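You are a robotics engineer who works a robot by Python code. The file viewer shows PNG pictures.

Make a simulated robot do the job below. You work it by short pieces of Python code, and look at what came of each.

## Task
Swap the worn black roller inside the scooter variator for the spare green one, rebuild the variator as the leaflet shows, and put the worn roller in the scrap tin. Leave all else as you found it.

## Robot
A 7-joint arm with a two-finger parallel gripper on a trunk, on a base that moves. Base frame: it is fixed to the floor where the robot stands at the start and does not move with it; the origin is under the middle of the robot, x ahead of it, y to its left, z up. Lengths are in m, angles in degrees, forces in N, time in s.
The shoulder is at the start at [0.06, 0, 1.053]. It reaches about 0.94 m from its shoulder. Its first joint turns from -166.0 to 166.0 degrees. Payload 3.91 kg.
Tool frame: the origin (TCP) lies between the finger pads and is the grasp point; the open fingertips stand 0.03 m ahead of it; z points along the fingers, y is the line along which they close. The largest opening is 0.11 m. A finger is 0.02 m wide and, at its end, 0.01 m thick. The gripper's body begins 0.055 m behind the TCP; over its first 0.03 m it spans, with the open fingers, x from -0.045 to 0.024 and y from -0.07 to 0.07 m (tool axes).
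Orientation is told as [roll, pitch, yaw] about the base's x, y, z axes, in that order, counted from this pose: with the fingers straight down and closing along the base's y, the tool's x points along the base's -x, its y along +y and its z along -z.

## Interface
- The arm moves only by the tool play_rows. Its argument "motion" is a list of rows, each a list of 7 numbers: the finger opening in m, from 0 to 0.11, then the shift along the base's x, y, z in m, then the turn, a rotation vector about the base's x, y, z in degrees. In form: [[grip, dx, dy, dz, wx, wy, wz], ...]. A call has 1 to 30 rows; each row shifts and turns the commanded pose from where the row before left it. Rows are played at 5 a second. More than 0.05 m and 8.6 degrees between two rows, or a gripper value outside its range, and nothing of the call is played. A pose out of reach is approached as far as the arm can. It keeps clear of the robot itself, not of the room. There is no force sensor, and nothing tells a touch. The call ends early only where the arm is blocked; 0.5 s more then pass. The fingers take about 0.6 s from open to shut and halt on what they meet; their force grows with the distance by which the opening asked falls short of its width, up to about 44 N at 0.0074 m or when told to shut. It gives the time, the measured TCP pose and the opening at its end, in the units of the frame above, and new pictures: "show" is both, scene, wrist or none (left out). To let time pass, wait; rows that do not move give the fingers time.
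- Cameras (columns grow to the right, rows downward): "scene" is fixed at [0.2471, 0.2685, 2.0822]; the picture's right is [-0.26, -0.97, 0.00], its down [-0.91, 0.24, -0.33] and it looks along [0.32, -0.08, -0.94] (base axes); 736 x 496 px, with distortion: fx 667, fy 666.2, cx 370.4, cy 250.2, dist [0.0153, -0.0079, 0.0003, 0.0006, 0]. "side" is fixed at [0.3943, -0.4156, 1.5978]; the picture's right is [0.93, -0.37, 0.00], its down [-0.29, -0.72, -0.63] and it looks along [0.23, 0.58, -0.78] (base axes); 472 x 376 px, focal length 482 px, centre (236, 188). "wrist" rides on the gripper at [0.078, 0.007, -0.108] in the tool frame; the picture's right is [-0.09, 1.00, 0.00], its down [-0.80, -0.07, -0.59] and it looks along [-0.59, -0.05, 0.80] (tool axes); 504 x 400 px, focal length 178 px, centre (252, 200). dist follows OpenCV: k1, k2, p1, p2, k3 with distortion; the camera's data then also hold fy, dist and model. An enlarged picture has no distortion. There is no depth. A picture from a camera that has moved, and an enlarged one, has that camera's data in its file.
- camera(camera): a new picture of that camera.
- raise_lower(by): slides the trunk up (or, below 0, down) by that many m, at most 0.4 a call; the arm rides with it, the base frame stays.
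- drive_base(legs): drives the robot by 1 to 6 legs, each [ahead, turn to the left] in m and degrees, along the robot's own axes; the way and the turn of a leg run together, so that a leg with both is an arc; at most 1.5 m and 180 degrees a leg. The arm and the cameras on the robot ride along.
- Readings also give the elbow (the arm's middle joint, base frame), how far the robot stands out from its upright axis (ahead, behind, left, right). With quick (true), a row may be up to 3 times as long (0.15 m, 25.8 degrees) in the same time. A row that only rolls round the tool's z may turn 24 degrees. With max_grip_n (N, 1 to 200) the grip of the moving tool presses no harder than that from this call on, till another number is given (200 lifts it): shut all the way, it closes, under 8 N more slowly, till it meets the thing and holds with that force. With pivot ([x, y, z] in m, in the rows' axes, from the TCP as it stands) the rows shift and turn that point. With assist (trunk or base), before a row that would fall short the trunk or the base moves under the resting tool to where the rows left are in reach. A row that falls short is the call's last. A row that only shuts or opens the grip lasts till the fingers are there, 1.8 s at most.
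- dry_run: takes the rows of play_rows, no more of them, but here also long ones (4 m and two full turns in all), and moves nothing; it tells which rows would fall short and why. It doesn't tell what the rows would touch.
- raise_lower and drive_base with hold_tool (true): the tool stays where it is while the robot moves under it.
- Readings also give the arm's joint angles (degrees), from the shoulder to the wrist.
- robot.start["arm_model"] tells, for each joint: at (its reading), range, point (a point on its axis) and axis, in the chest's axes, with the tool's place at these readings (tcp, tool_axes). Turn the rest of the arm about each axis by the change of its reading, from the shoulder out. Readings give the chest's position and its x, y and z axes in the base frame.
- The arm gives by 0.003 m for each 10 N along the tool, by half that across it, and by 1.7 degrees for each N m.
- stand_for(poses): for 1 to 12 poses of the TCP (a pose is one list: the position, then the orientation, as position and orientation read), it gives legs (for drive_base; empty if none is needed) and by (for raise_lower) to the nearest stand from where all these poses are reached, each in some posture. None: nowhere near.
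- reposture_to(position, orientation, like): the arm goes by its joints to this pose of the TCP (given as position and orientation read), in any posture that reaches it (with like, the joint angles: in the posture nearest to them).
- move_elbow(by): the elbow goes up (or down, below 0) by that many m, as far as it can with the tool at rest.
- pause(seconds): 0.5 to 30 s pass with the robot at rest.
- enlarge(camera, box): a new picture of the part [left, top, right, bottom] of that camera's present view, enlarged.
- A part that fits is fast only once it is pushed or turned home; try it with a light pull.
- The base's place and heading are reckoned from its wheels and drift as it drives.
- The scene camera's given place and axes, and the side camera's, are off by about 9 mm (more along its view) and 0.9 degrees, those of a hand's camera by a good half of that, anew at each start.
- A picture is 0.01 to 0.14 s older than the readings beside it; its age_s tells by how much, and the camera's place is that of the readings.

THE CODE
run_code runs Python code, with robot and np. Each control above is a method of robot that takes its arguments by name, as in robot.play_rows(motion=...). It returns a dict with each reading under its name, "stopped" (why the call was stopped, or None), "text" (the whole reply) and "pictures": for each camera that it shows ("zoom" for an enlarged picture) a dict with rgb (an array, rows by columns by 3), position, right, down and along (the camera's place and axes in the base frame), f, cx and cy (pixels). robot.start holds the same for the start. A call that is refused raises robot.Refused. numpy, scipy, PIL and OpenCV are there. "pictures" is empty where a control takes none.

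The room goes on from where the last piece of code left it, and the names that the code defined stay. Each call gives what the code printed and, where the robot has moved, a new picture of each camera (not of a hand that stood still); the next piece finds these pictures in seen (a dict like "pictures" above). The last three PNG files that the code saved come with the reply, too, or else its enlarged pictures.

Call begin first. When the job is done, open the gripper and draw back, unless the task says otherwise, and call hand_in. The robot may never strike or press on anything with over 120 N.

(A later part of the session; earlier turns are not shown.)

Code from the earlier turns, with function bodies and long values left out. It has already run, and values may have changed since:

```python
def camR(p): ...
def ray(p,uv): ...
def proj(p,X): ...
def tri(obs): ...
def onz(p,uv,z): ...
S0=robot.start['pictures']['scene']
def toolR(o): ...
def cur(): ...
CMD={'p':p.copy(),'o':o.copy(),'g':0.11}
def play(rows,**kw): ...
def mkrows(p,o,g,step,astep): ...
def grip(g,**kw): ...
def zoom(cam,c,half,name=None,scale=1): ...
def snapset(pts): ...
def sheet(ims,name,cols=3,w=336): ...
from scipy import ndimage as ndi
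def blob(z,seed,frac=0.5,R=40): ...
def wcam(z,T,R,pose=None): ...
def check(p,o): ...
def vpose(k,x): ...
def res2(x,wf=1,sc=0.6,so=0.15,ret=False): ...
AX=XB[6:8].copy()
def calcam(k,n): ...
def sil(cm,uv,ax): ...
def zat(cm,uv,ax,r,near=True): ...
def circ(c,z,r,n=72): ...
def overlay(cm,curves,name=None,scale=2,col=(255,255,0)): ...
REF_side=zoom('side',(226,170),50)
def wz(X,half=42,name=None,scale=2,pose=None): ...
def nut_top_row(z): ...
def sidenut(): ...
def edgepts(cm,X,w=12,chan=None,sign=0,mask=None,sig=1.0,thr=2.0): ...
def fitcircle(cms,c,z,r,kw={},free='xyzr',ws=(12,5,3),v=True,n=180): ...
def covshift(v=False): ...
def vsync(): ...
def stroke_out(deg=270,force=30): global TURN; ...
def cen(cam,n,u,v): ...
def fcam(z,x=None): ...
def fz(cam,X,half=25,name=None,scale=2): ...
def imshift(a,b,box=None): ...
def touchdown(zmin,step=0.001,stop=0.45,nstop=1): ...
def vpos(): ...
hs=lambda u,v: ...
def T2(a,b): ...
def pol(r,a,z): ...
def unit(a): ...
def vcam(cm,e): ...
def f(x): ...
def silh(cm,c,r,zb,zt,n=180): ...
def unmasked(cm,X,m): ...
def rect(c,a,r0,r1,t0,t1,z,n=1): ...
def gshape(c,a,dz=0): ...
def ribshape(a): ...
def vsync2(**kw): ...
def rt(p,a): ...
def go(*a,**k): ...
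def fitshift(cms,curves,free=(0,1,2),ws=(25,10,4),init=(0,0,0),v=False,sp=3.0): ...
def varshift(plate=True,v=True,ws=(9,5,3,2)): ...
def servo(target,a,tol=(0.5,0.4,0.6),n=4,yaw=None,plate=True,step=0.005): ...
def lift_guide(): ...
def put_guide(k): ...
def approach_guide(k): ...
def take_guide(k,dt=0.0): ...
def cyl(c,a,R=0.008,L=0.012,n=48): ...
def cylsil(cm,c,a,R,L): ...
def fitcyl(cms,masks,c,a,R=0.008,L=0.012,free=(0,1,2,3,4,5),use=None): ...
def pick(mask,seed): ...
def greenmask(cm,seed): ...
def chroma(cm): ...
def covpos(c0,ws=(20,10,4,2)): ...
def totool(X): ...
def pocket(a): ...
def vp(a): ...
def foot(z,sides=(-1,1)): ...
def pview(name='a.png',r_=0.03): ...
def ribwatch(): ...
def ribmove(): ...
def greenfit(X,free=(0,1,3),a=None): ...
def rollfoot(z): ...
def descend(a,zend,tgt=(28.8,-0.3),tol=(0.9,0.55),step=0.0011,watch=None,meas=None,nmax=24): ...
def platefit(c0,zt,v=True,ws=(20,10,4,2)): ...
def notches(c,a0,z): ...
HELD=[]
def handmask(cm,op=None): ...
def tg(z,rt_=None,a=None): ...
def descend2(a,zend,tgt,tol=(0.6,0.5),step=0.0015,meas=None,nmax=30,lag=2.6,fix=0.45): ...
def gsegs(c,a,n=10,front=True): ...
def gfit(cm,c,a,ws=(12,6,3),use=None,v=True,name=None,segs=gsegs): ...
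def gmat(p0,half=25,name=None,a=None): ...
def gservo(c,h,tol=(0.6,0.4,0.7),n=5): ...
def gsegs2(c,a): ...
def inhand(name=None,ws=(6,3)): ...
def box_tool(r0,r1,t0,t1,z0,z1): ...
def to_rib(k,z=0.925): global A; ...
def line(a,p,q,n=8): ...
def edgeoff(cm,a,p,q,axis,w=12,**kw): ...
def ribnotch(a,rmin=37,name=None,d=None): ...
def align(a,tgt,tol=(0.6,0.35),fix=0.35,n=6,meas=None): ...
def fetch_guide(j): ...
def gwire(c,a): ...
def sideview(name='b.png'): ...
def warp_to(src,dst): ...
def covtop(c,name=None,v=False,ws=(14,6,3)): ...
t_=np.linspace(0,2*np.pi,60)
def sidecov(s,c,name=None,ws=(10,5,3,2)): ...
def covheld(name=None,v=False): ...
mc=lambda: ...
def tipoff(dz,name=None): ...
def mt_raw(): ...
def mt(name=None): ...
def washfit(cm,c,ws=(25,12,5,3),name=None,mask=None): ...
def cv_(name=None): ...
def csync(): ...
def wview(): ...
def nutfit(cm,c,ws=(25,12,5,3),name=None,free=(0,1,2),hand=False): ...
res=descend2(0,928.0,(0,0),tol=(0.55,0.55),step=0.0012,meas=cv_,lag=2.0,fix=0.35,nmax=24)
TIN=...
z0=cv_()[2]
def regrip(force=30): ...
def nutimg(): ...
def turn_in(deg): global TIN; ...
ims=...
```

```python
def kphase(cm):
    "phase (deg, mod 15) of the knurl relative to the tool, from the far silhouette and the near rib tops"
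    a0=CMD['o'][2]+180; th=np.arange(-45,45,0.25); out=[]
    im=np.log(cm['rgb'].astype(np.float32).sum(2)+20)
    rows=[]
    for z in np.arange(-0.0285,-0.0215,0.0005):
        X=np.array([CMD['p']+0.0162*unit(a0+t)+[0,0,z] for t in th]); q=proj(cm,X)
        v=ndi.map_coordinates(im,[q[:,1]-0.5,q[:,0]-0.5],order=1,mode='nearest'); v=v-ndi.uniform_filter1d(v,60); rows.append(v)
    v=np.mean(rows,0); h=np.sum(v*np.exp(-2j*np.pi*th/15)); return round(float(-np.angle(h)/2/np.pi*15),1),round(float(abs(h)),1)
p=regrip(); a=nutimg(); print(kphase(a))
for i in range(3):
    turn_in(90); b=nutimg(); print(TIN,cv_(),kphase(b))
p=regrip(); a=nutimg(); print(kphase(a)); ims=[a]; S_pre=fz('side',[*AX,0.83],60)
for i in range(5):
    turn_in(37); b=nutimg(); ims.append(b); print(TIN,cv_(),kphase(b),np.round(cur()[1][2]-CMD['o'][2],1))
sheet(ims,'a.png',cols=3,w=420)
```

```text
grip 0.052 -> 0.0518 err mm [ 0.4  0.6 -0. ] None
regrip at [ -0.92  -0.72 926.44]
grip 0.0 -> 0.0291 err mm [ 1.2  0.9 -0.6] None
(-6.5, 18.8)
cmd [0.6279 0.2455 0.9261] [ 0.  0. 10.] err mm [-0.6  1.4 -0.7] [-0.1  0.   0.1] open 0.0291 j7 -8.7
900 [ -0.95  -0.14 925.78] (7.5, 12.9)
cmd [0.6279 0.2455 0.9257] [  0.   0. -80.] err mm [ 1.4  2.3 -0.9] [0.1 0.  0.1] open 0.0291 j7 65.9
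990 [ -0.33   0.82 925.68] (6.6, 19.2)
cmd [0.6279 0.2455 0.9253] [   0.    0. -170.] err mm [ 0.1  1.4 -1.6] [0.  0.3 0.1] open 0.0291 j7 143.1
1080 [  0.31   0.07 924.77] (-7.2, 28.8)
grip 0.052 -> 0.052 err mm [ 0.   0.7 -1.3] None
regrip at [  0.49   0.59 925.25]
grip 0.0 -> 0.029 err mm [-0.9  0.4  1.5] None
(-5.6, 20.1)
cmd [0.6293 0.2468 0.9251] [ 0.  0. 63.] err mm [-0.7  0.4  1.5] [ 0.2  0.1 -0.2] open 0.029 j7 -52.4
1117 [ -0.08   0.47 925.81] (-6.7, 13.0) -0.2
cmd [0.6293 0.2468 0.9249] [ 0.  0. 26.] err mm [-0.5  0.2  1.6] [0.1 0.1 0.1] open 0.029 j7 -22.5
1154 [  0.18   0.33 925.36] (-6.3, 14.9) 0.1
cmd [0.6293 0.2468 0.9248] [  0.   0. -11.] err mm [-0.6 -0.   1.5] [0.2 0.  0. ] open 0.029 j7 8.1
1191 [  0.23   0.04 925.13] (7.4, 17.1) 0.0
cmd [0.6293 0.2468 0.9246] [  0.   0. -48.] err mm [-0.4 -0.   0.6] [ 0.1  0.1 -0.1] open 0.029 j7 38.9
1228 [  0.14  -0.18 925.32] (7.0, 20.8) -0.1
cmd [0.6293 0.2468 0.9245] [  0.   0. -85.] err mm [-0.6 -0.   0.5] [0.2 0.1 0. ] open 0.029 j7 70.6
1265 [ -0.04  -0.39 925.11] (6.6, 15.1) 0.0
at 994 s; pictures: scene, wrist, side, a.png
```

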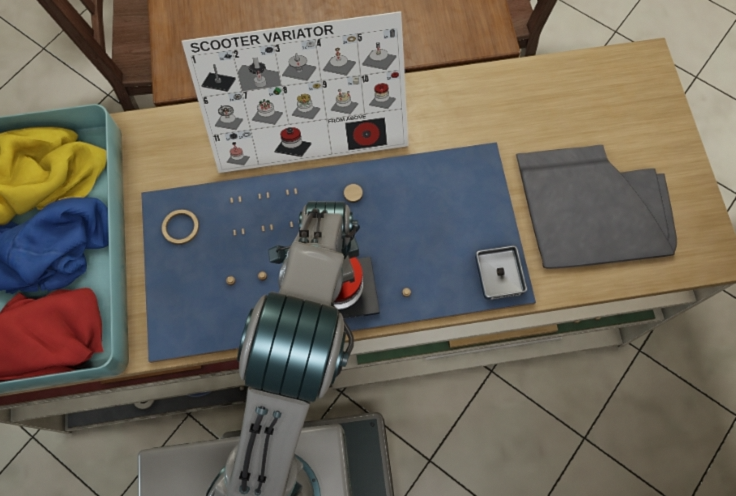

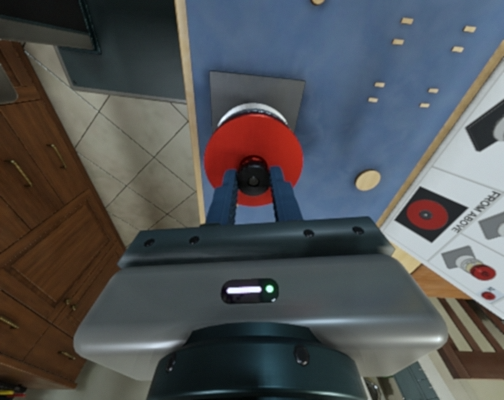

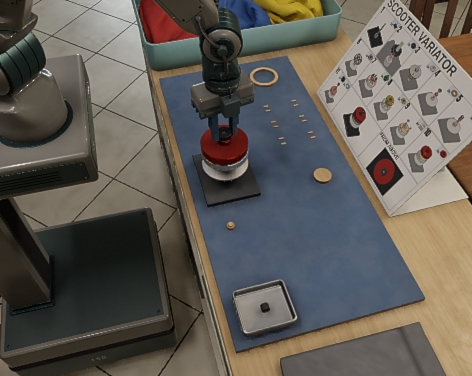

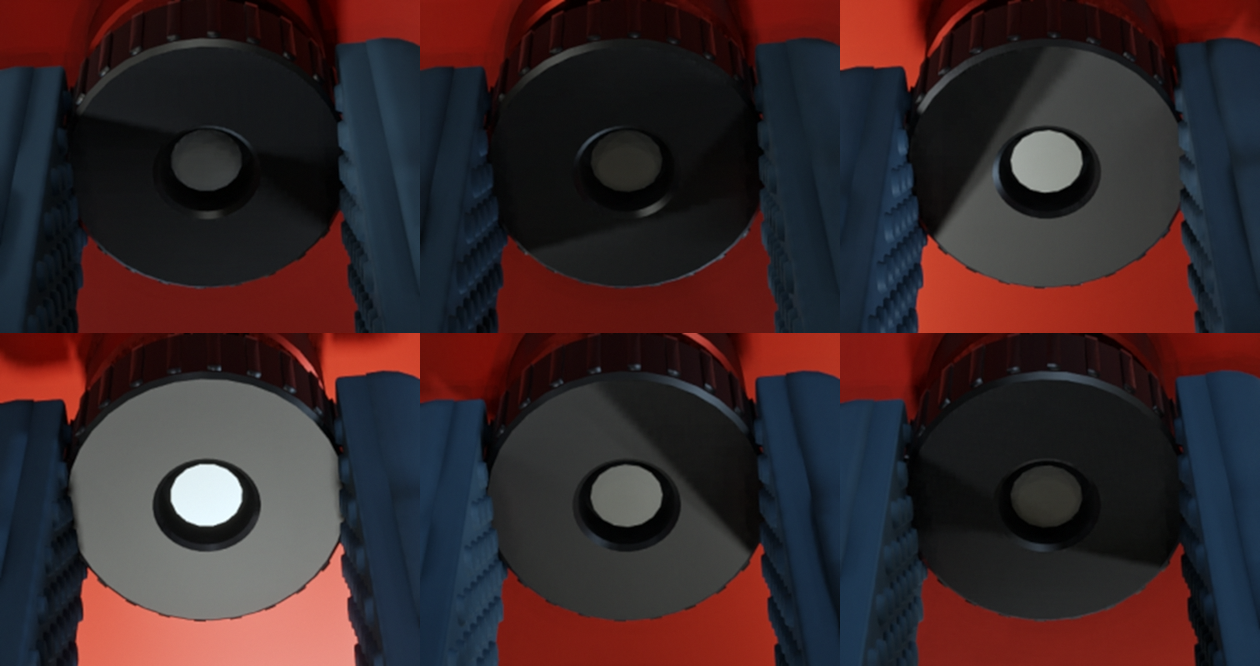

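```python
def wrap15(x): return (x+7.5)%15-7.5
def steps(n,deg=22.5,ims=None):
    ph=kphase(nutimg())[0]
    for i in range(n):
        if CMD['o'][2]-deg<-172: return 'end'
        turn_in(deg); b=nutimg(); k=kphase(b); e=(cur()[1][2]-CMD['o'][2]+180)%360-180
        if ims is not None: ims.append(b)
        print('  ',TIN,cv_(),k,'slip',round(wrap15(k[0]-ph),1),'yaw err',round(e,1))
        if abs(wrap15(k[0]-ph))>3.2 or abs(e)>1.2: return 'slip'
        ph=k[0]
    return 'n'
import io,contextlib
ims=[nutimg()]
r_=steps(4,21,ims); print(r_)
if r_!='slip':
    regrip(); ims.append(nutimg()); r_=steps(12,22.5,ims); print(r_)
sheet(ims[-6:],'a.png',cols=3,w=420)
s=fz('side',[*AX,0.83],60); sheet([S_pre,s],'b.png',cols=2,w=700)
```

```text
cmd [0.6293 0.2468 0.9244] [   0.    0. -106.] err mm [-0.7 -0.   0.5] [ 0.1  0.1 -0.3] open 0.029 j7 88.3
   1286 [ -0.24  -0.44 925.08] (7.3, 17.3) slip 0.7 yaw err -0.3
cmd [0.6293 0.2468 0.9243] [   0.    0. -127.] err mm [-0.8  0.1  0.6] [ 0.1  0.1 -0.2] open 0.029 j7 106.0
   1307 [ -0.52  -0.52 924.84] (-7.4, 18.5) slip 0.3 yaw err -0.2
cmd [0.6293 0.2468 0.9242] [   0.    0. -148.] err mm [-0.8  0.2  0.6] [ 0.   0.1 -0.2] open 0.029 j7 125.0
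   1328 [ -0.82  -0.56 924.5 ] (-7.2, 16.6) slip 0.2 yaw err -0.2
cmd [0.6293 0.2468 0.9241] [   0.    0. -169.] err mm [-0.8  0.3  0.6] [ 0.1 -0.1 -0.1] open 0.029 j7 142.8
   1349 [ -0.89  -0.21 924.59] (-7.4, 19.1) slip -0.2 yaw err -0.1
n
grip 0.052 -> 0.0519 err mm [0.4 0.5 1.6] None
regrip at [ -0.57   0.35 923.59]
grip 0.0 -> 0.0289 err mm [ 0.8  0.3 -0.5] None
cmd [0.6282 0.2466 0.9235] [ 0.   0.  77.5] err mm [ 0.8  0.3 -0.5] [ 0.  -0.1  0. ] open 0.0289 j7 -64.1
   1371.5 [ -0.13   0.27 923.56] (-4.6, 14.6) slip -0.2 yaw err 0.0
cmd [0.6282 0.2466 0.9234] [ 0.  0. 55.] err mm [ 0.7  0.3 -0.5] [-0.1  0.   0. ] open 0.0289 j7 -45.9
   1394.0 [ -0.03   0.26 923.58] (-6.0, 9.6) slip -1.4 yaw err 0.0
cmd [0.6282 0.2466 0.9233] [ 0.   0.  32.5] err mm [ 0.7  0.3 -0.4] [-0.2  0.   0.1] open 0.0289 j7 -27.1
   1416.5 [  0.02   0.22 923.37] (-4.6, 10.4) slip 1.4 yaw err 0.1
cmd [0.6282 0.2466 0.9232] [ 0.  0. 10.] err mm [ 0.7  0.3 -0.4] [-0.1  0.   0.3] open 0.0289 j7 -8.4
   1439.0 [  0.04   0.09 923.21] (-4.9, 9.5) slip -0.3 yaw err 0.3
cmd [0.6282 0.2466 0.9231] [  0.    0.  -12.5] err mm [ 0.7  0.3 -0.3] [-0.1 -0.1  0.1] open 0.0289 j7 9.8
   1461.5 [  0.05   0.04 923.14] (-5.6, 8.6) slip -0.7 yaw err 0.1
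cmd [0.6282 0.2466 0.923 ] [  0.   0. -35.] err mm [ 0.8  0.3 -0.3] [ 0.1 -0.1  0.2] open 0.0289 j7 27.9
   1484.0 [  0.04  -0.03 923.37] (-6.5, 8.5) slip -0.9 yaw err 0.2
cmd [0.6282 0.2466 0.9229] [  0.    0.  -57.5] err mm [ 1.5  0.7 -0.7] [0.1 0.1 0.4] open 0.0289 j7 47.3
   1506.5 [  0.01   0.05 923.48] (-7.1, 6.9) slip -0.6 yaw err 0.4
cmd [0.6282 0.2466 0.9228] [  0.   0. -80.] err mm [ 0.9 -0.4  1.5] [0.  0.3 0.6] open 0.031 j7 65.4
   1529.0 [  0.11  -0.56 924.79] (-6.7, 13.5) slip 0.4 yaw err 0.6
cmd [0.6282 0.2466 0.9227] [   0.     0.  -102.5] err mm [-0.6 -0.1  2.4] [-0.1  0.  -0.4] open 0.0298 j7 85.2
   1551.5 [ -0.23  -0.36 925.64] (1.9, 15.0) slip -6.4 yaw err -0.4
slip
at 1022 s; pictures: scene, wrist, side, a.png, b.png
```

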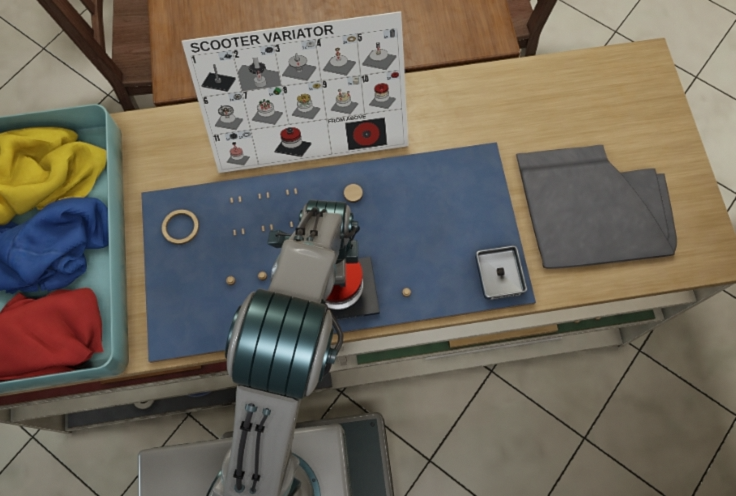

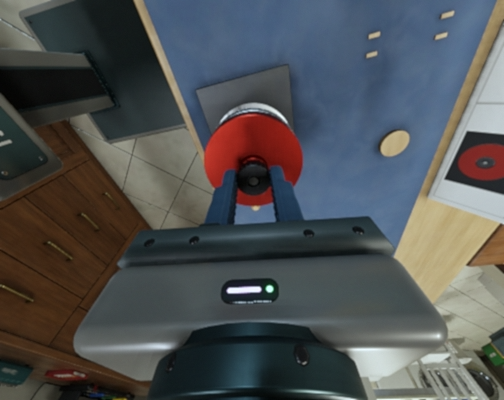

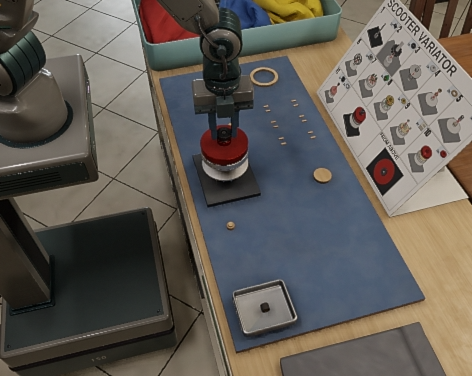

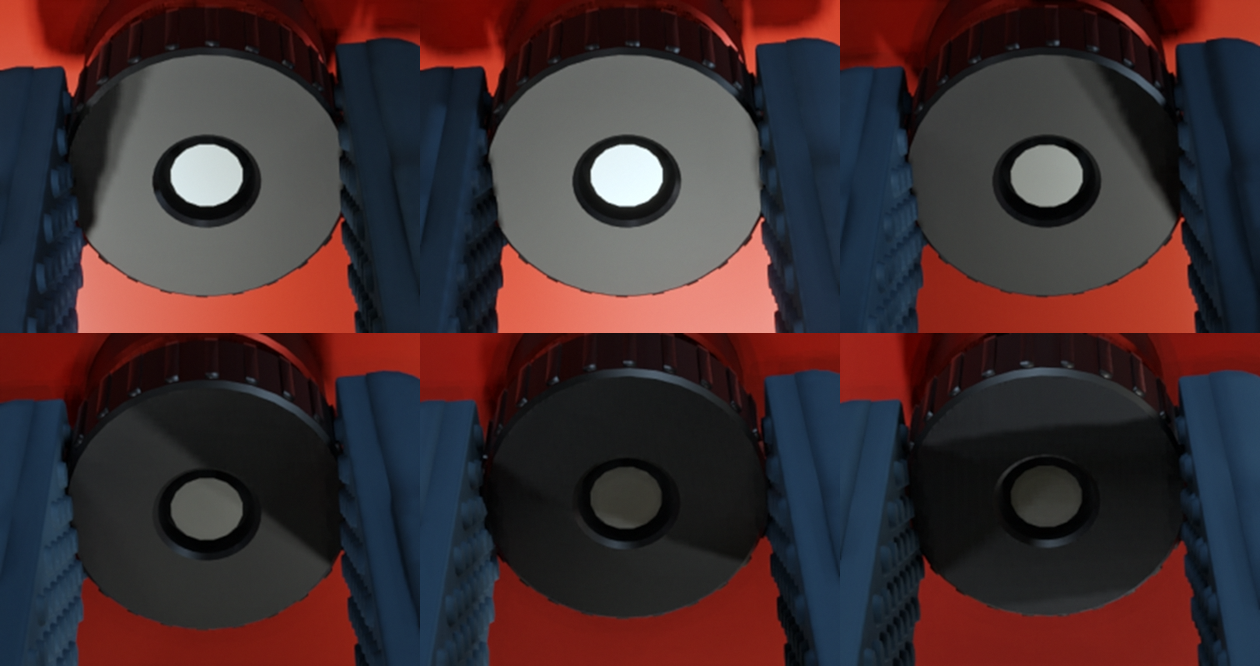

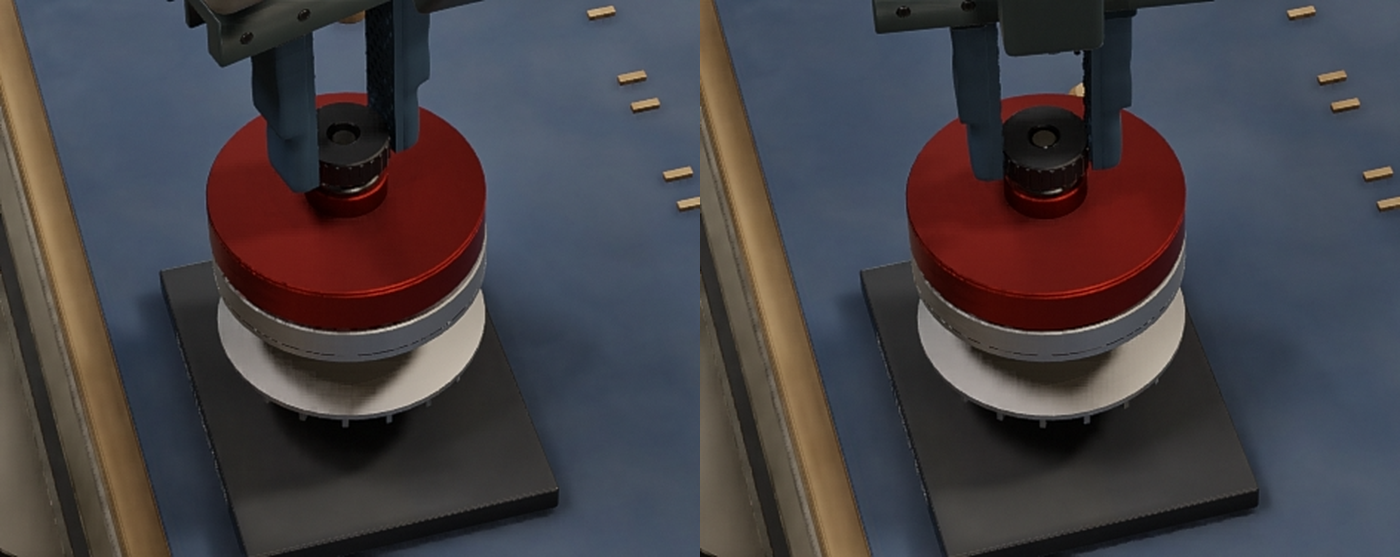

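```python
grip(0.052); HELD[:]=[]
go([*AX,0.965],step=0.008,hold=3); print(csync())
z=zoom('side',(226,170),50)
sheet([REF_side,z],'a.png',cols=2,w=750)
o=REF_side['rgb']; n=z['rgb']
print(o.shape,n.shape,REF_side['cx'],REF_side['cy'],z['cx'],z['cy'])
N1=fz('side',[*AX,0.897],12,'c.png')
sheet([o[10:130,160:310].copy(),n[10:130,160:310].copy()],'b.png',cols=2,w=700)
```

```text
grip 0.052 -> 0.0517 err mm [ 1.   0.1 -0.6] None
cmd [0.6288 0.2463 0.965 ] [   0.     0.  -102.5] err mm [ 0.  -1.4  0. ] [-0.1  0.   0.1] open 0.0517 j7 82.9
[  0.35  -1.41 965.58]
(376, 472, 3) (376, 472, 3) 283.0 272.6 283.0 272.6
at 1025 s; pictures: scene, wrist, side, a.png, c.png, b.png
```

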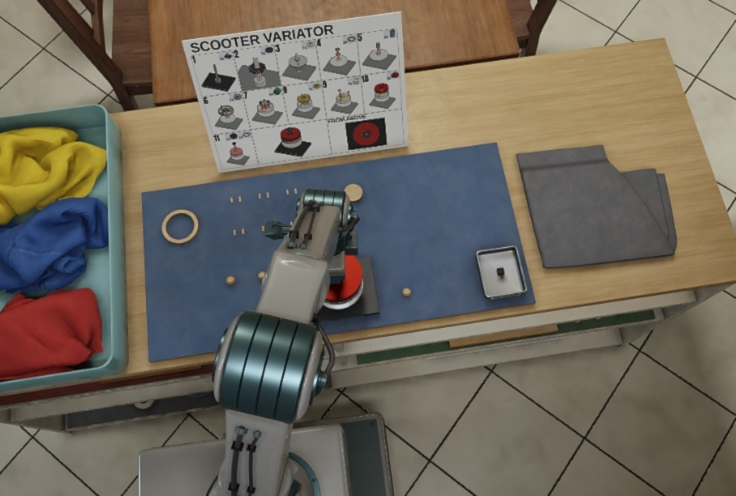

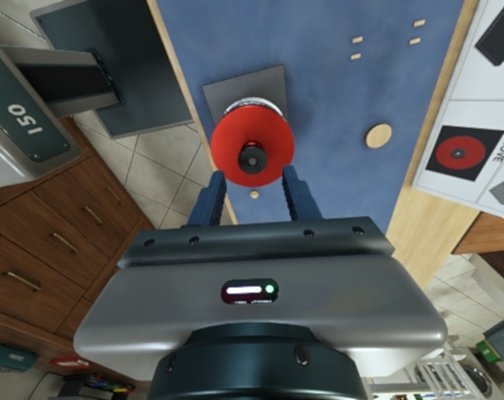

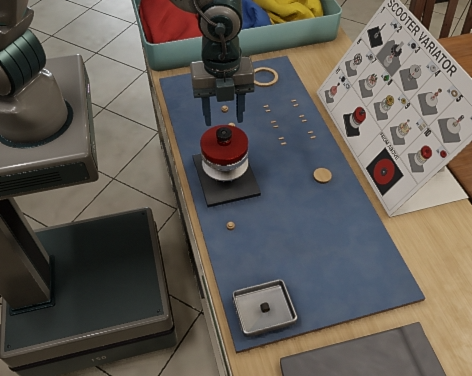

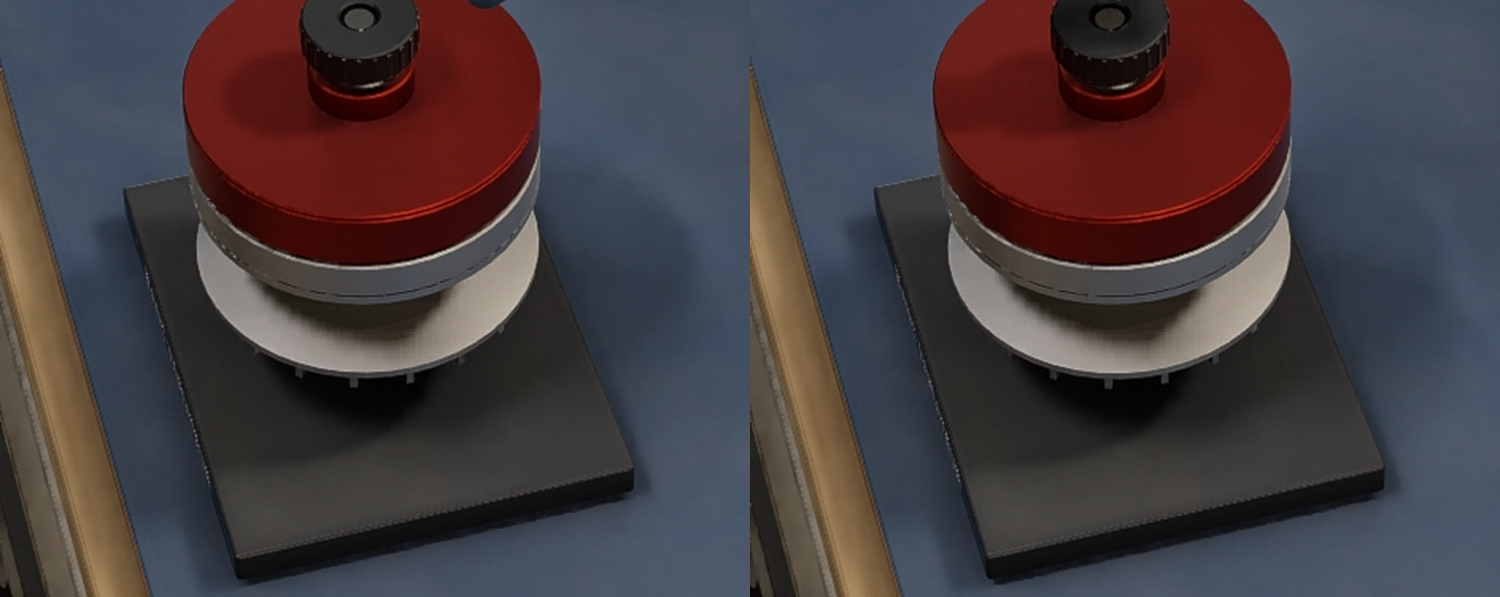

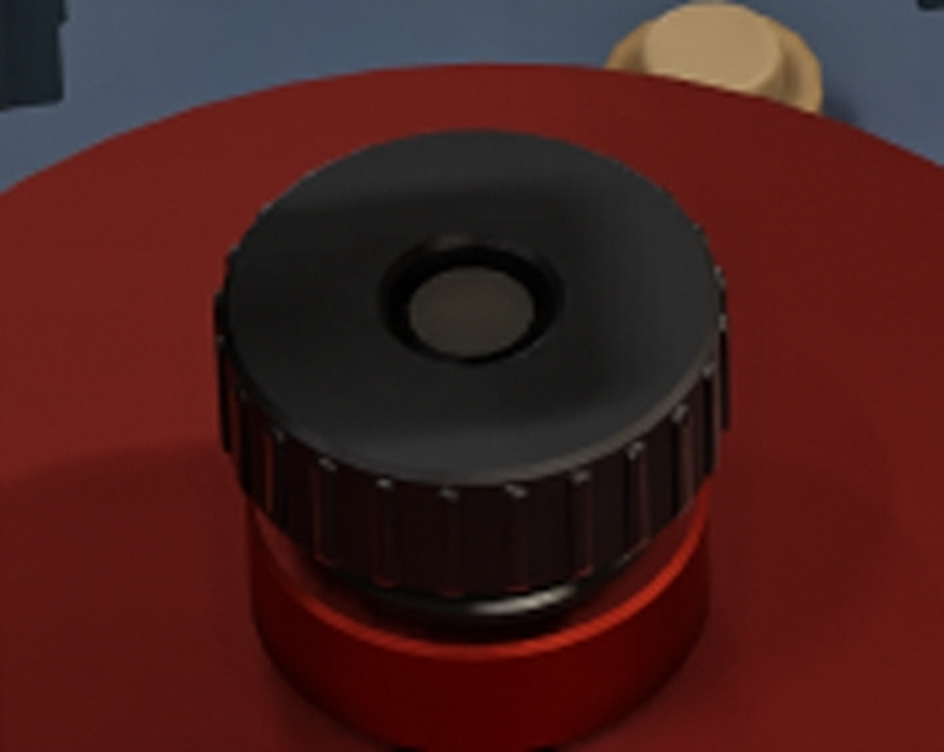

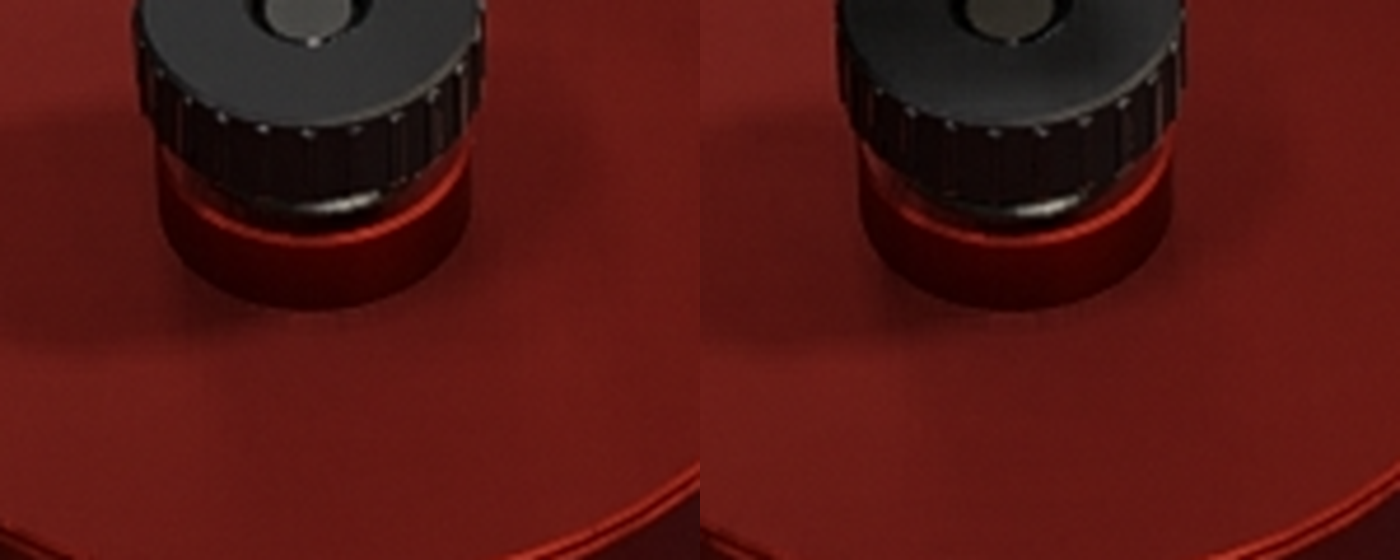

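```python
def sphase(s):
    az=np.degrees(np.arctan2(s['position'][1]-AX[1],s['position'][0]-AX[0])); th=np.arange(-50,50,0.25)+az
    im=np.log(s['rgb'].astype(np.float32).sum(2)+20); rows=[]
    for z in np.arange(0.9005,0.9032,0.0003):
        q=proj(s,np.array([pol(0.0162,t,z) for t in th])); v=ndi.map_coordinates(im,[q[:,1]-0.5,q[:,0]-0.5],order=1); rows.append(v-ndi.uniform_filter1d(v,60))
    h=np.sum(np.mean(rows,0)*np.exp(-2j*np.pi*th/15)); return round(float(-np.angle(h)/2/np.pi*15),1),round(float(abs(h)),1)
print('start',sphase(REF_side),'now',sphase(z),sphase(N1))
go([*AX,0.935],yaw=-75,step=0.01,hold=3,v=False); csync()
for i in range(3):
    go([*AX,0.9236],step=0.004,hold=3,v=False); p=csync()
    if np.all(abs(p-[0,0,923.6])<[0.6,0.6,0.8]): break
print(p); grip(0.0,max_grip_n=35)
z0=cv_(); go(d=[0,0,0.0025],hold=3,v=False); print('pull',z0,cv_()); go(d=[0,0,-0.0025],hold=2,v=False)
for i in range(3):
    go(yaw=CMD['o'][2]-4,astep=2,hold=2); print(sphase(fz('side',[*AX,0.897],12)))
grip(0.052)
go([*AX,0.965],step=0.008,hold=3)
N2=fz('side',[*AX,0.897],12); print(sphase(N2)); sheet([N1,N2],'a.png',cols=2,w=700)
```

```text
start (-4.4, 11.3) now (6.8, 6.1) (6.6, 33.3)
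[ -0.66   0.57 923.2 ]
grip 0.0 -> 0.0304 err mm [ 0.5  0.9 -0.9] None
pull [ -0.25   0.66 923.27] [ -0.25   0.66 923.28]
cmd [0.6281 0.2468 0.9232] [  0.   0. -79.] err mm [-0.1  0.8 -0.6] [0.  0.1 0.8] open 0.0309 j7 63.7
(5.6, 22.6)
cmd [0.6281 0.2468 0.9232] [  0.   0. -83.] err mm [ 0.5 -0.2 -0.8] [0.1 0.2 0.8] open 0.031 j7 67.9
(7.0, 10.0)
cmd [0.6281 0.2468 0.9232] [  0.   0. -87.] err mm [ 0.5 -0.3 -0.7] [0.1 0.2 0.6] open 0.031 j7 71.2
(7.4, 31.1)
grip 0.052 -> 0.052 err mm [0.7 0.6 1.3] None
cmd [0.6288 0.2463 0.965 ] [  0.   0. -87.] err mm [ 0.1  1.3 -0.4] [0.2 0.2 0.1] open 0.052 j7 68.4
(6.3, 33.0)
at 1038 s; pictures: scene, wrist, side, a.png
```

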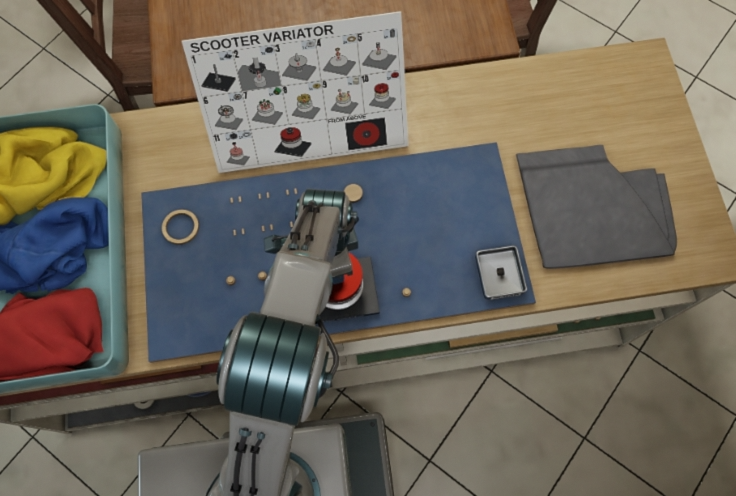

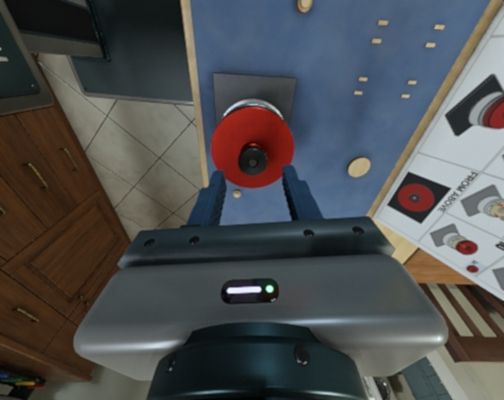

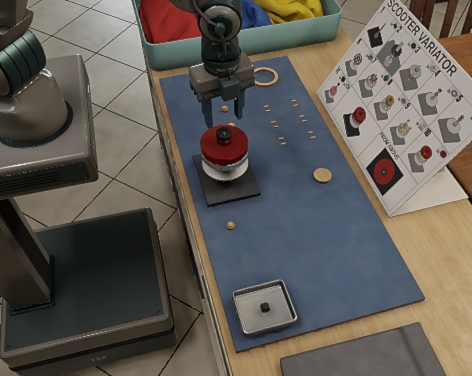

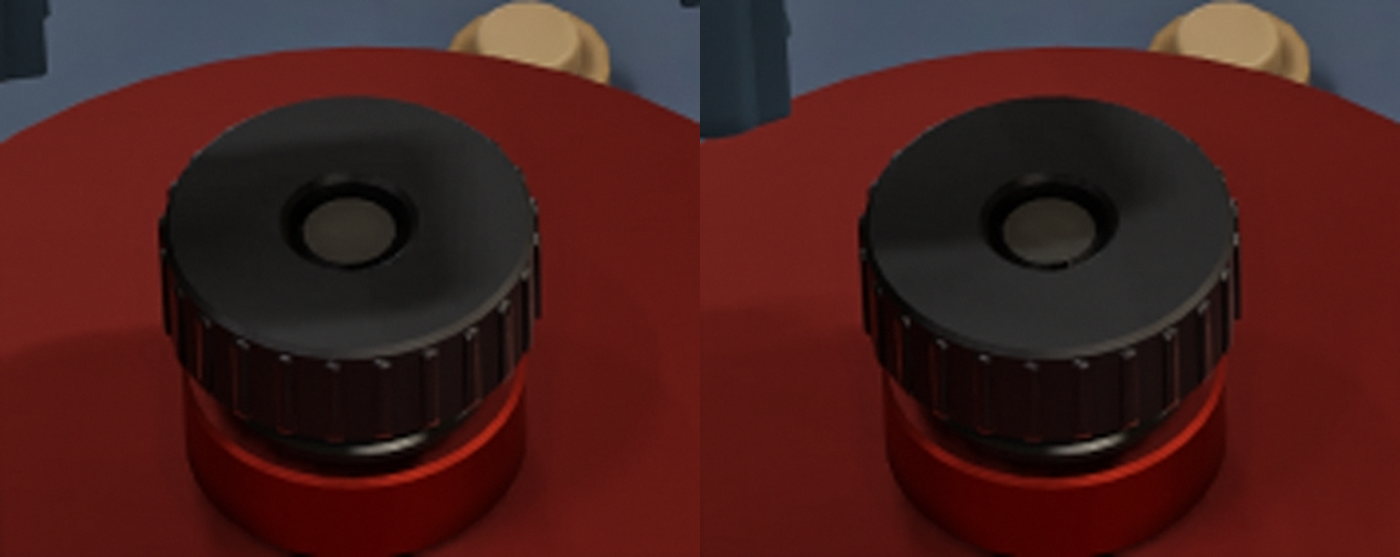

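```python
go([*AX,1.06],g=0.08,v=False)
go([0.60,0.46,1.12],yaw=-6.6,g=0.09,hold=3)
r=robot.pause(seconds=2)
a=fz('scene',[*AX,0.87],45); b=fz('scene',[0.583,-0.08,0.77],40); c=fz('side',[*AX,0.85],50); d=fz('side',[0.583,-0.08,0.77],45)
sheet([a,b],'a.png',cols=2,w=700); sheet([c,d],'b.png',cols=2,w=700)
n=robot.camera(camera='scene')['pictures']['scene']
sheet([S0,n],'c.png',cols=2,w=736)
```

```text
cmd [0.6  0.46 1.12] [ 0.   0.  -6.6] err mm [ 0.6 -1.  -0.1] [-0.2  0.1  0.1] open 0.0901 j7 4.2
at 1044 s; pictures: scene, wrist, side, a.png, b.png, c.png
```

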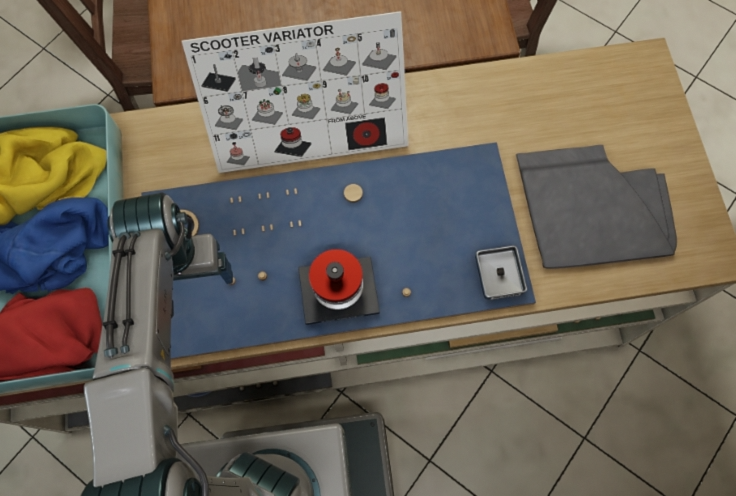

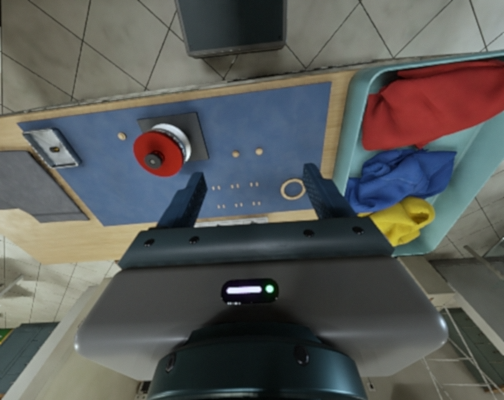

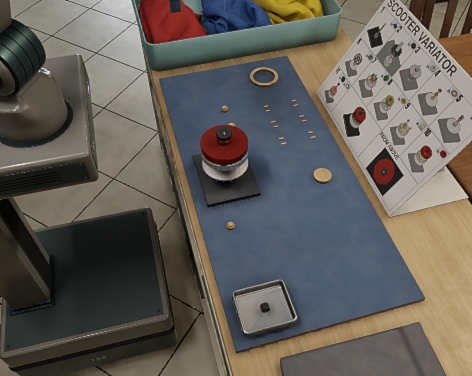

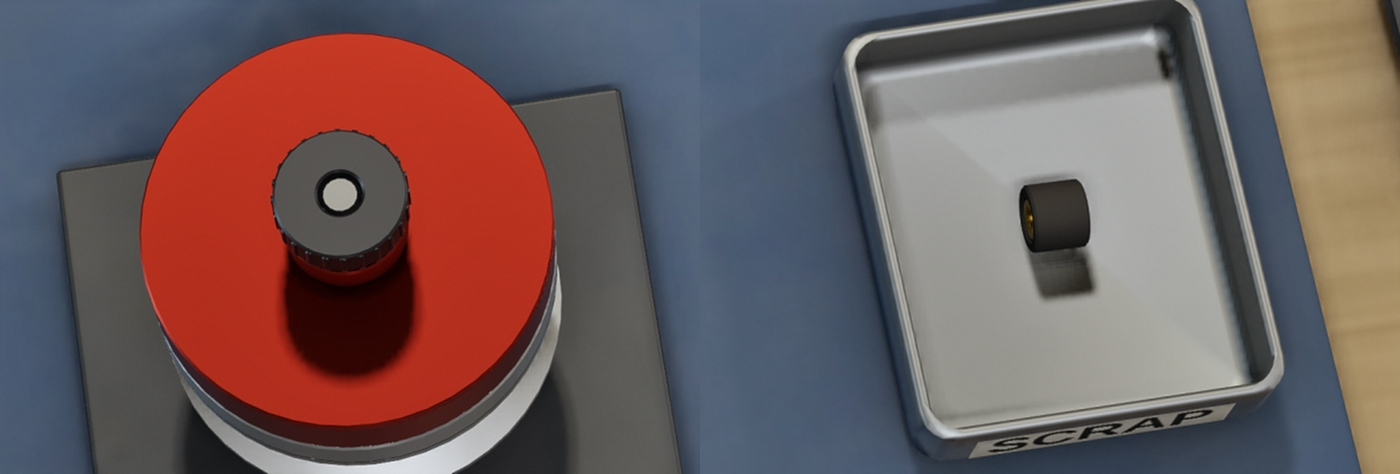

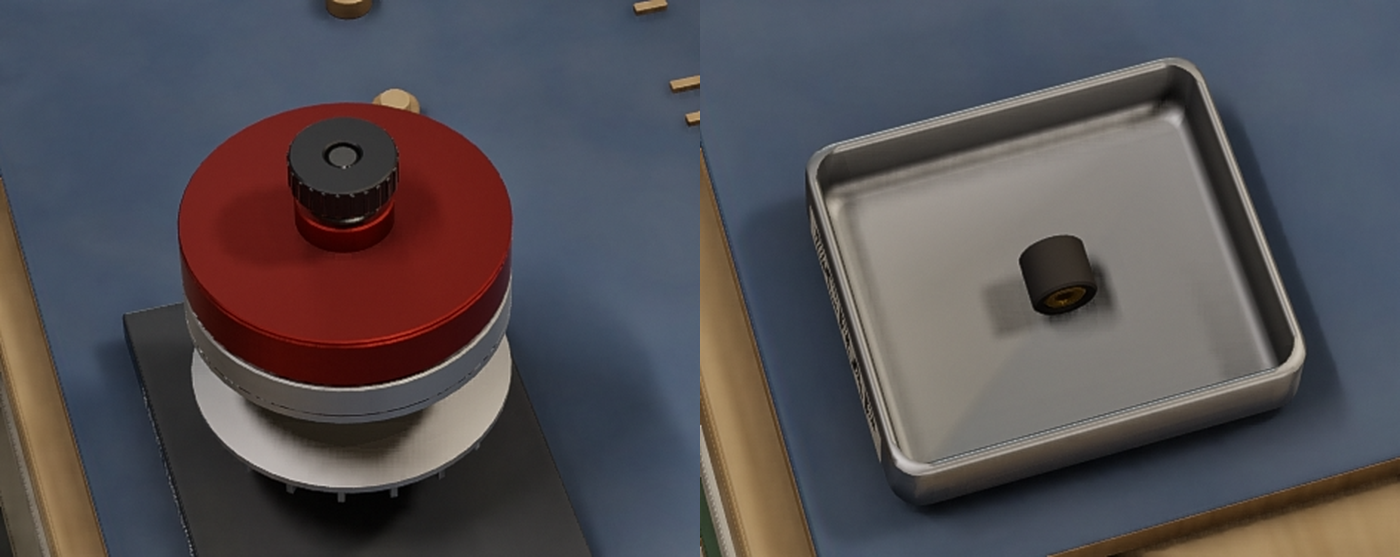

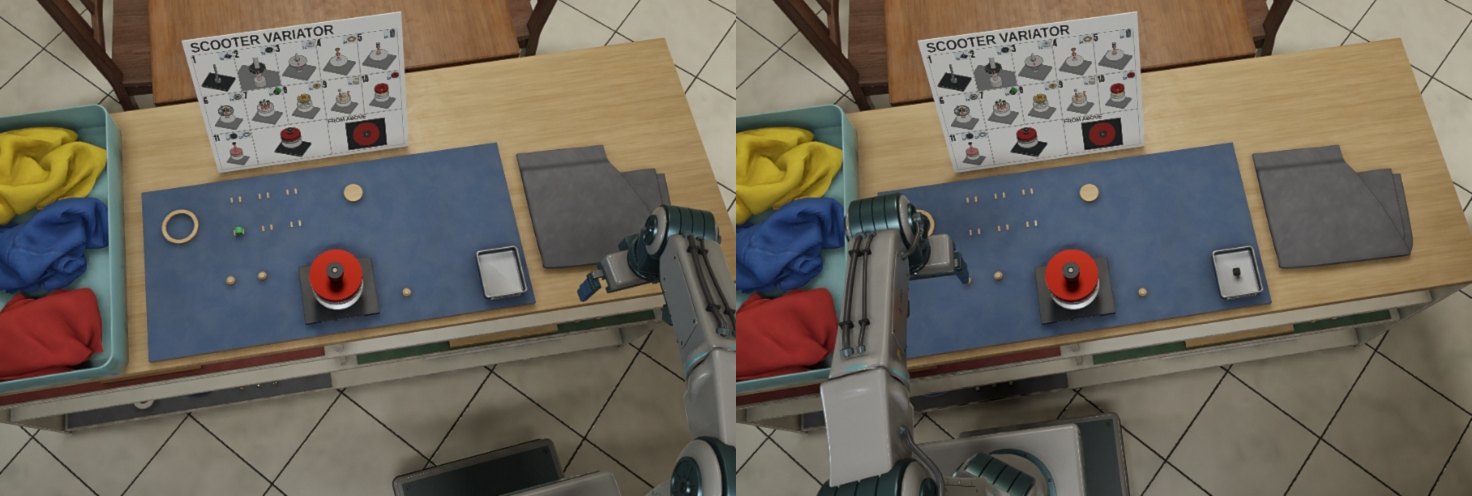

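Request:
hand_in()

```text
Handed in.
```

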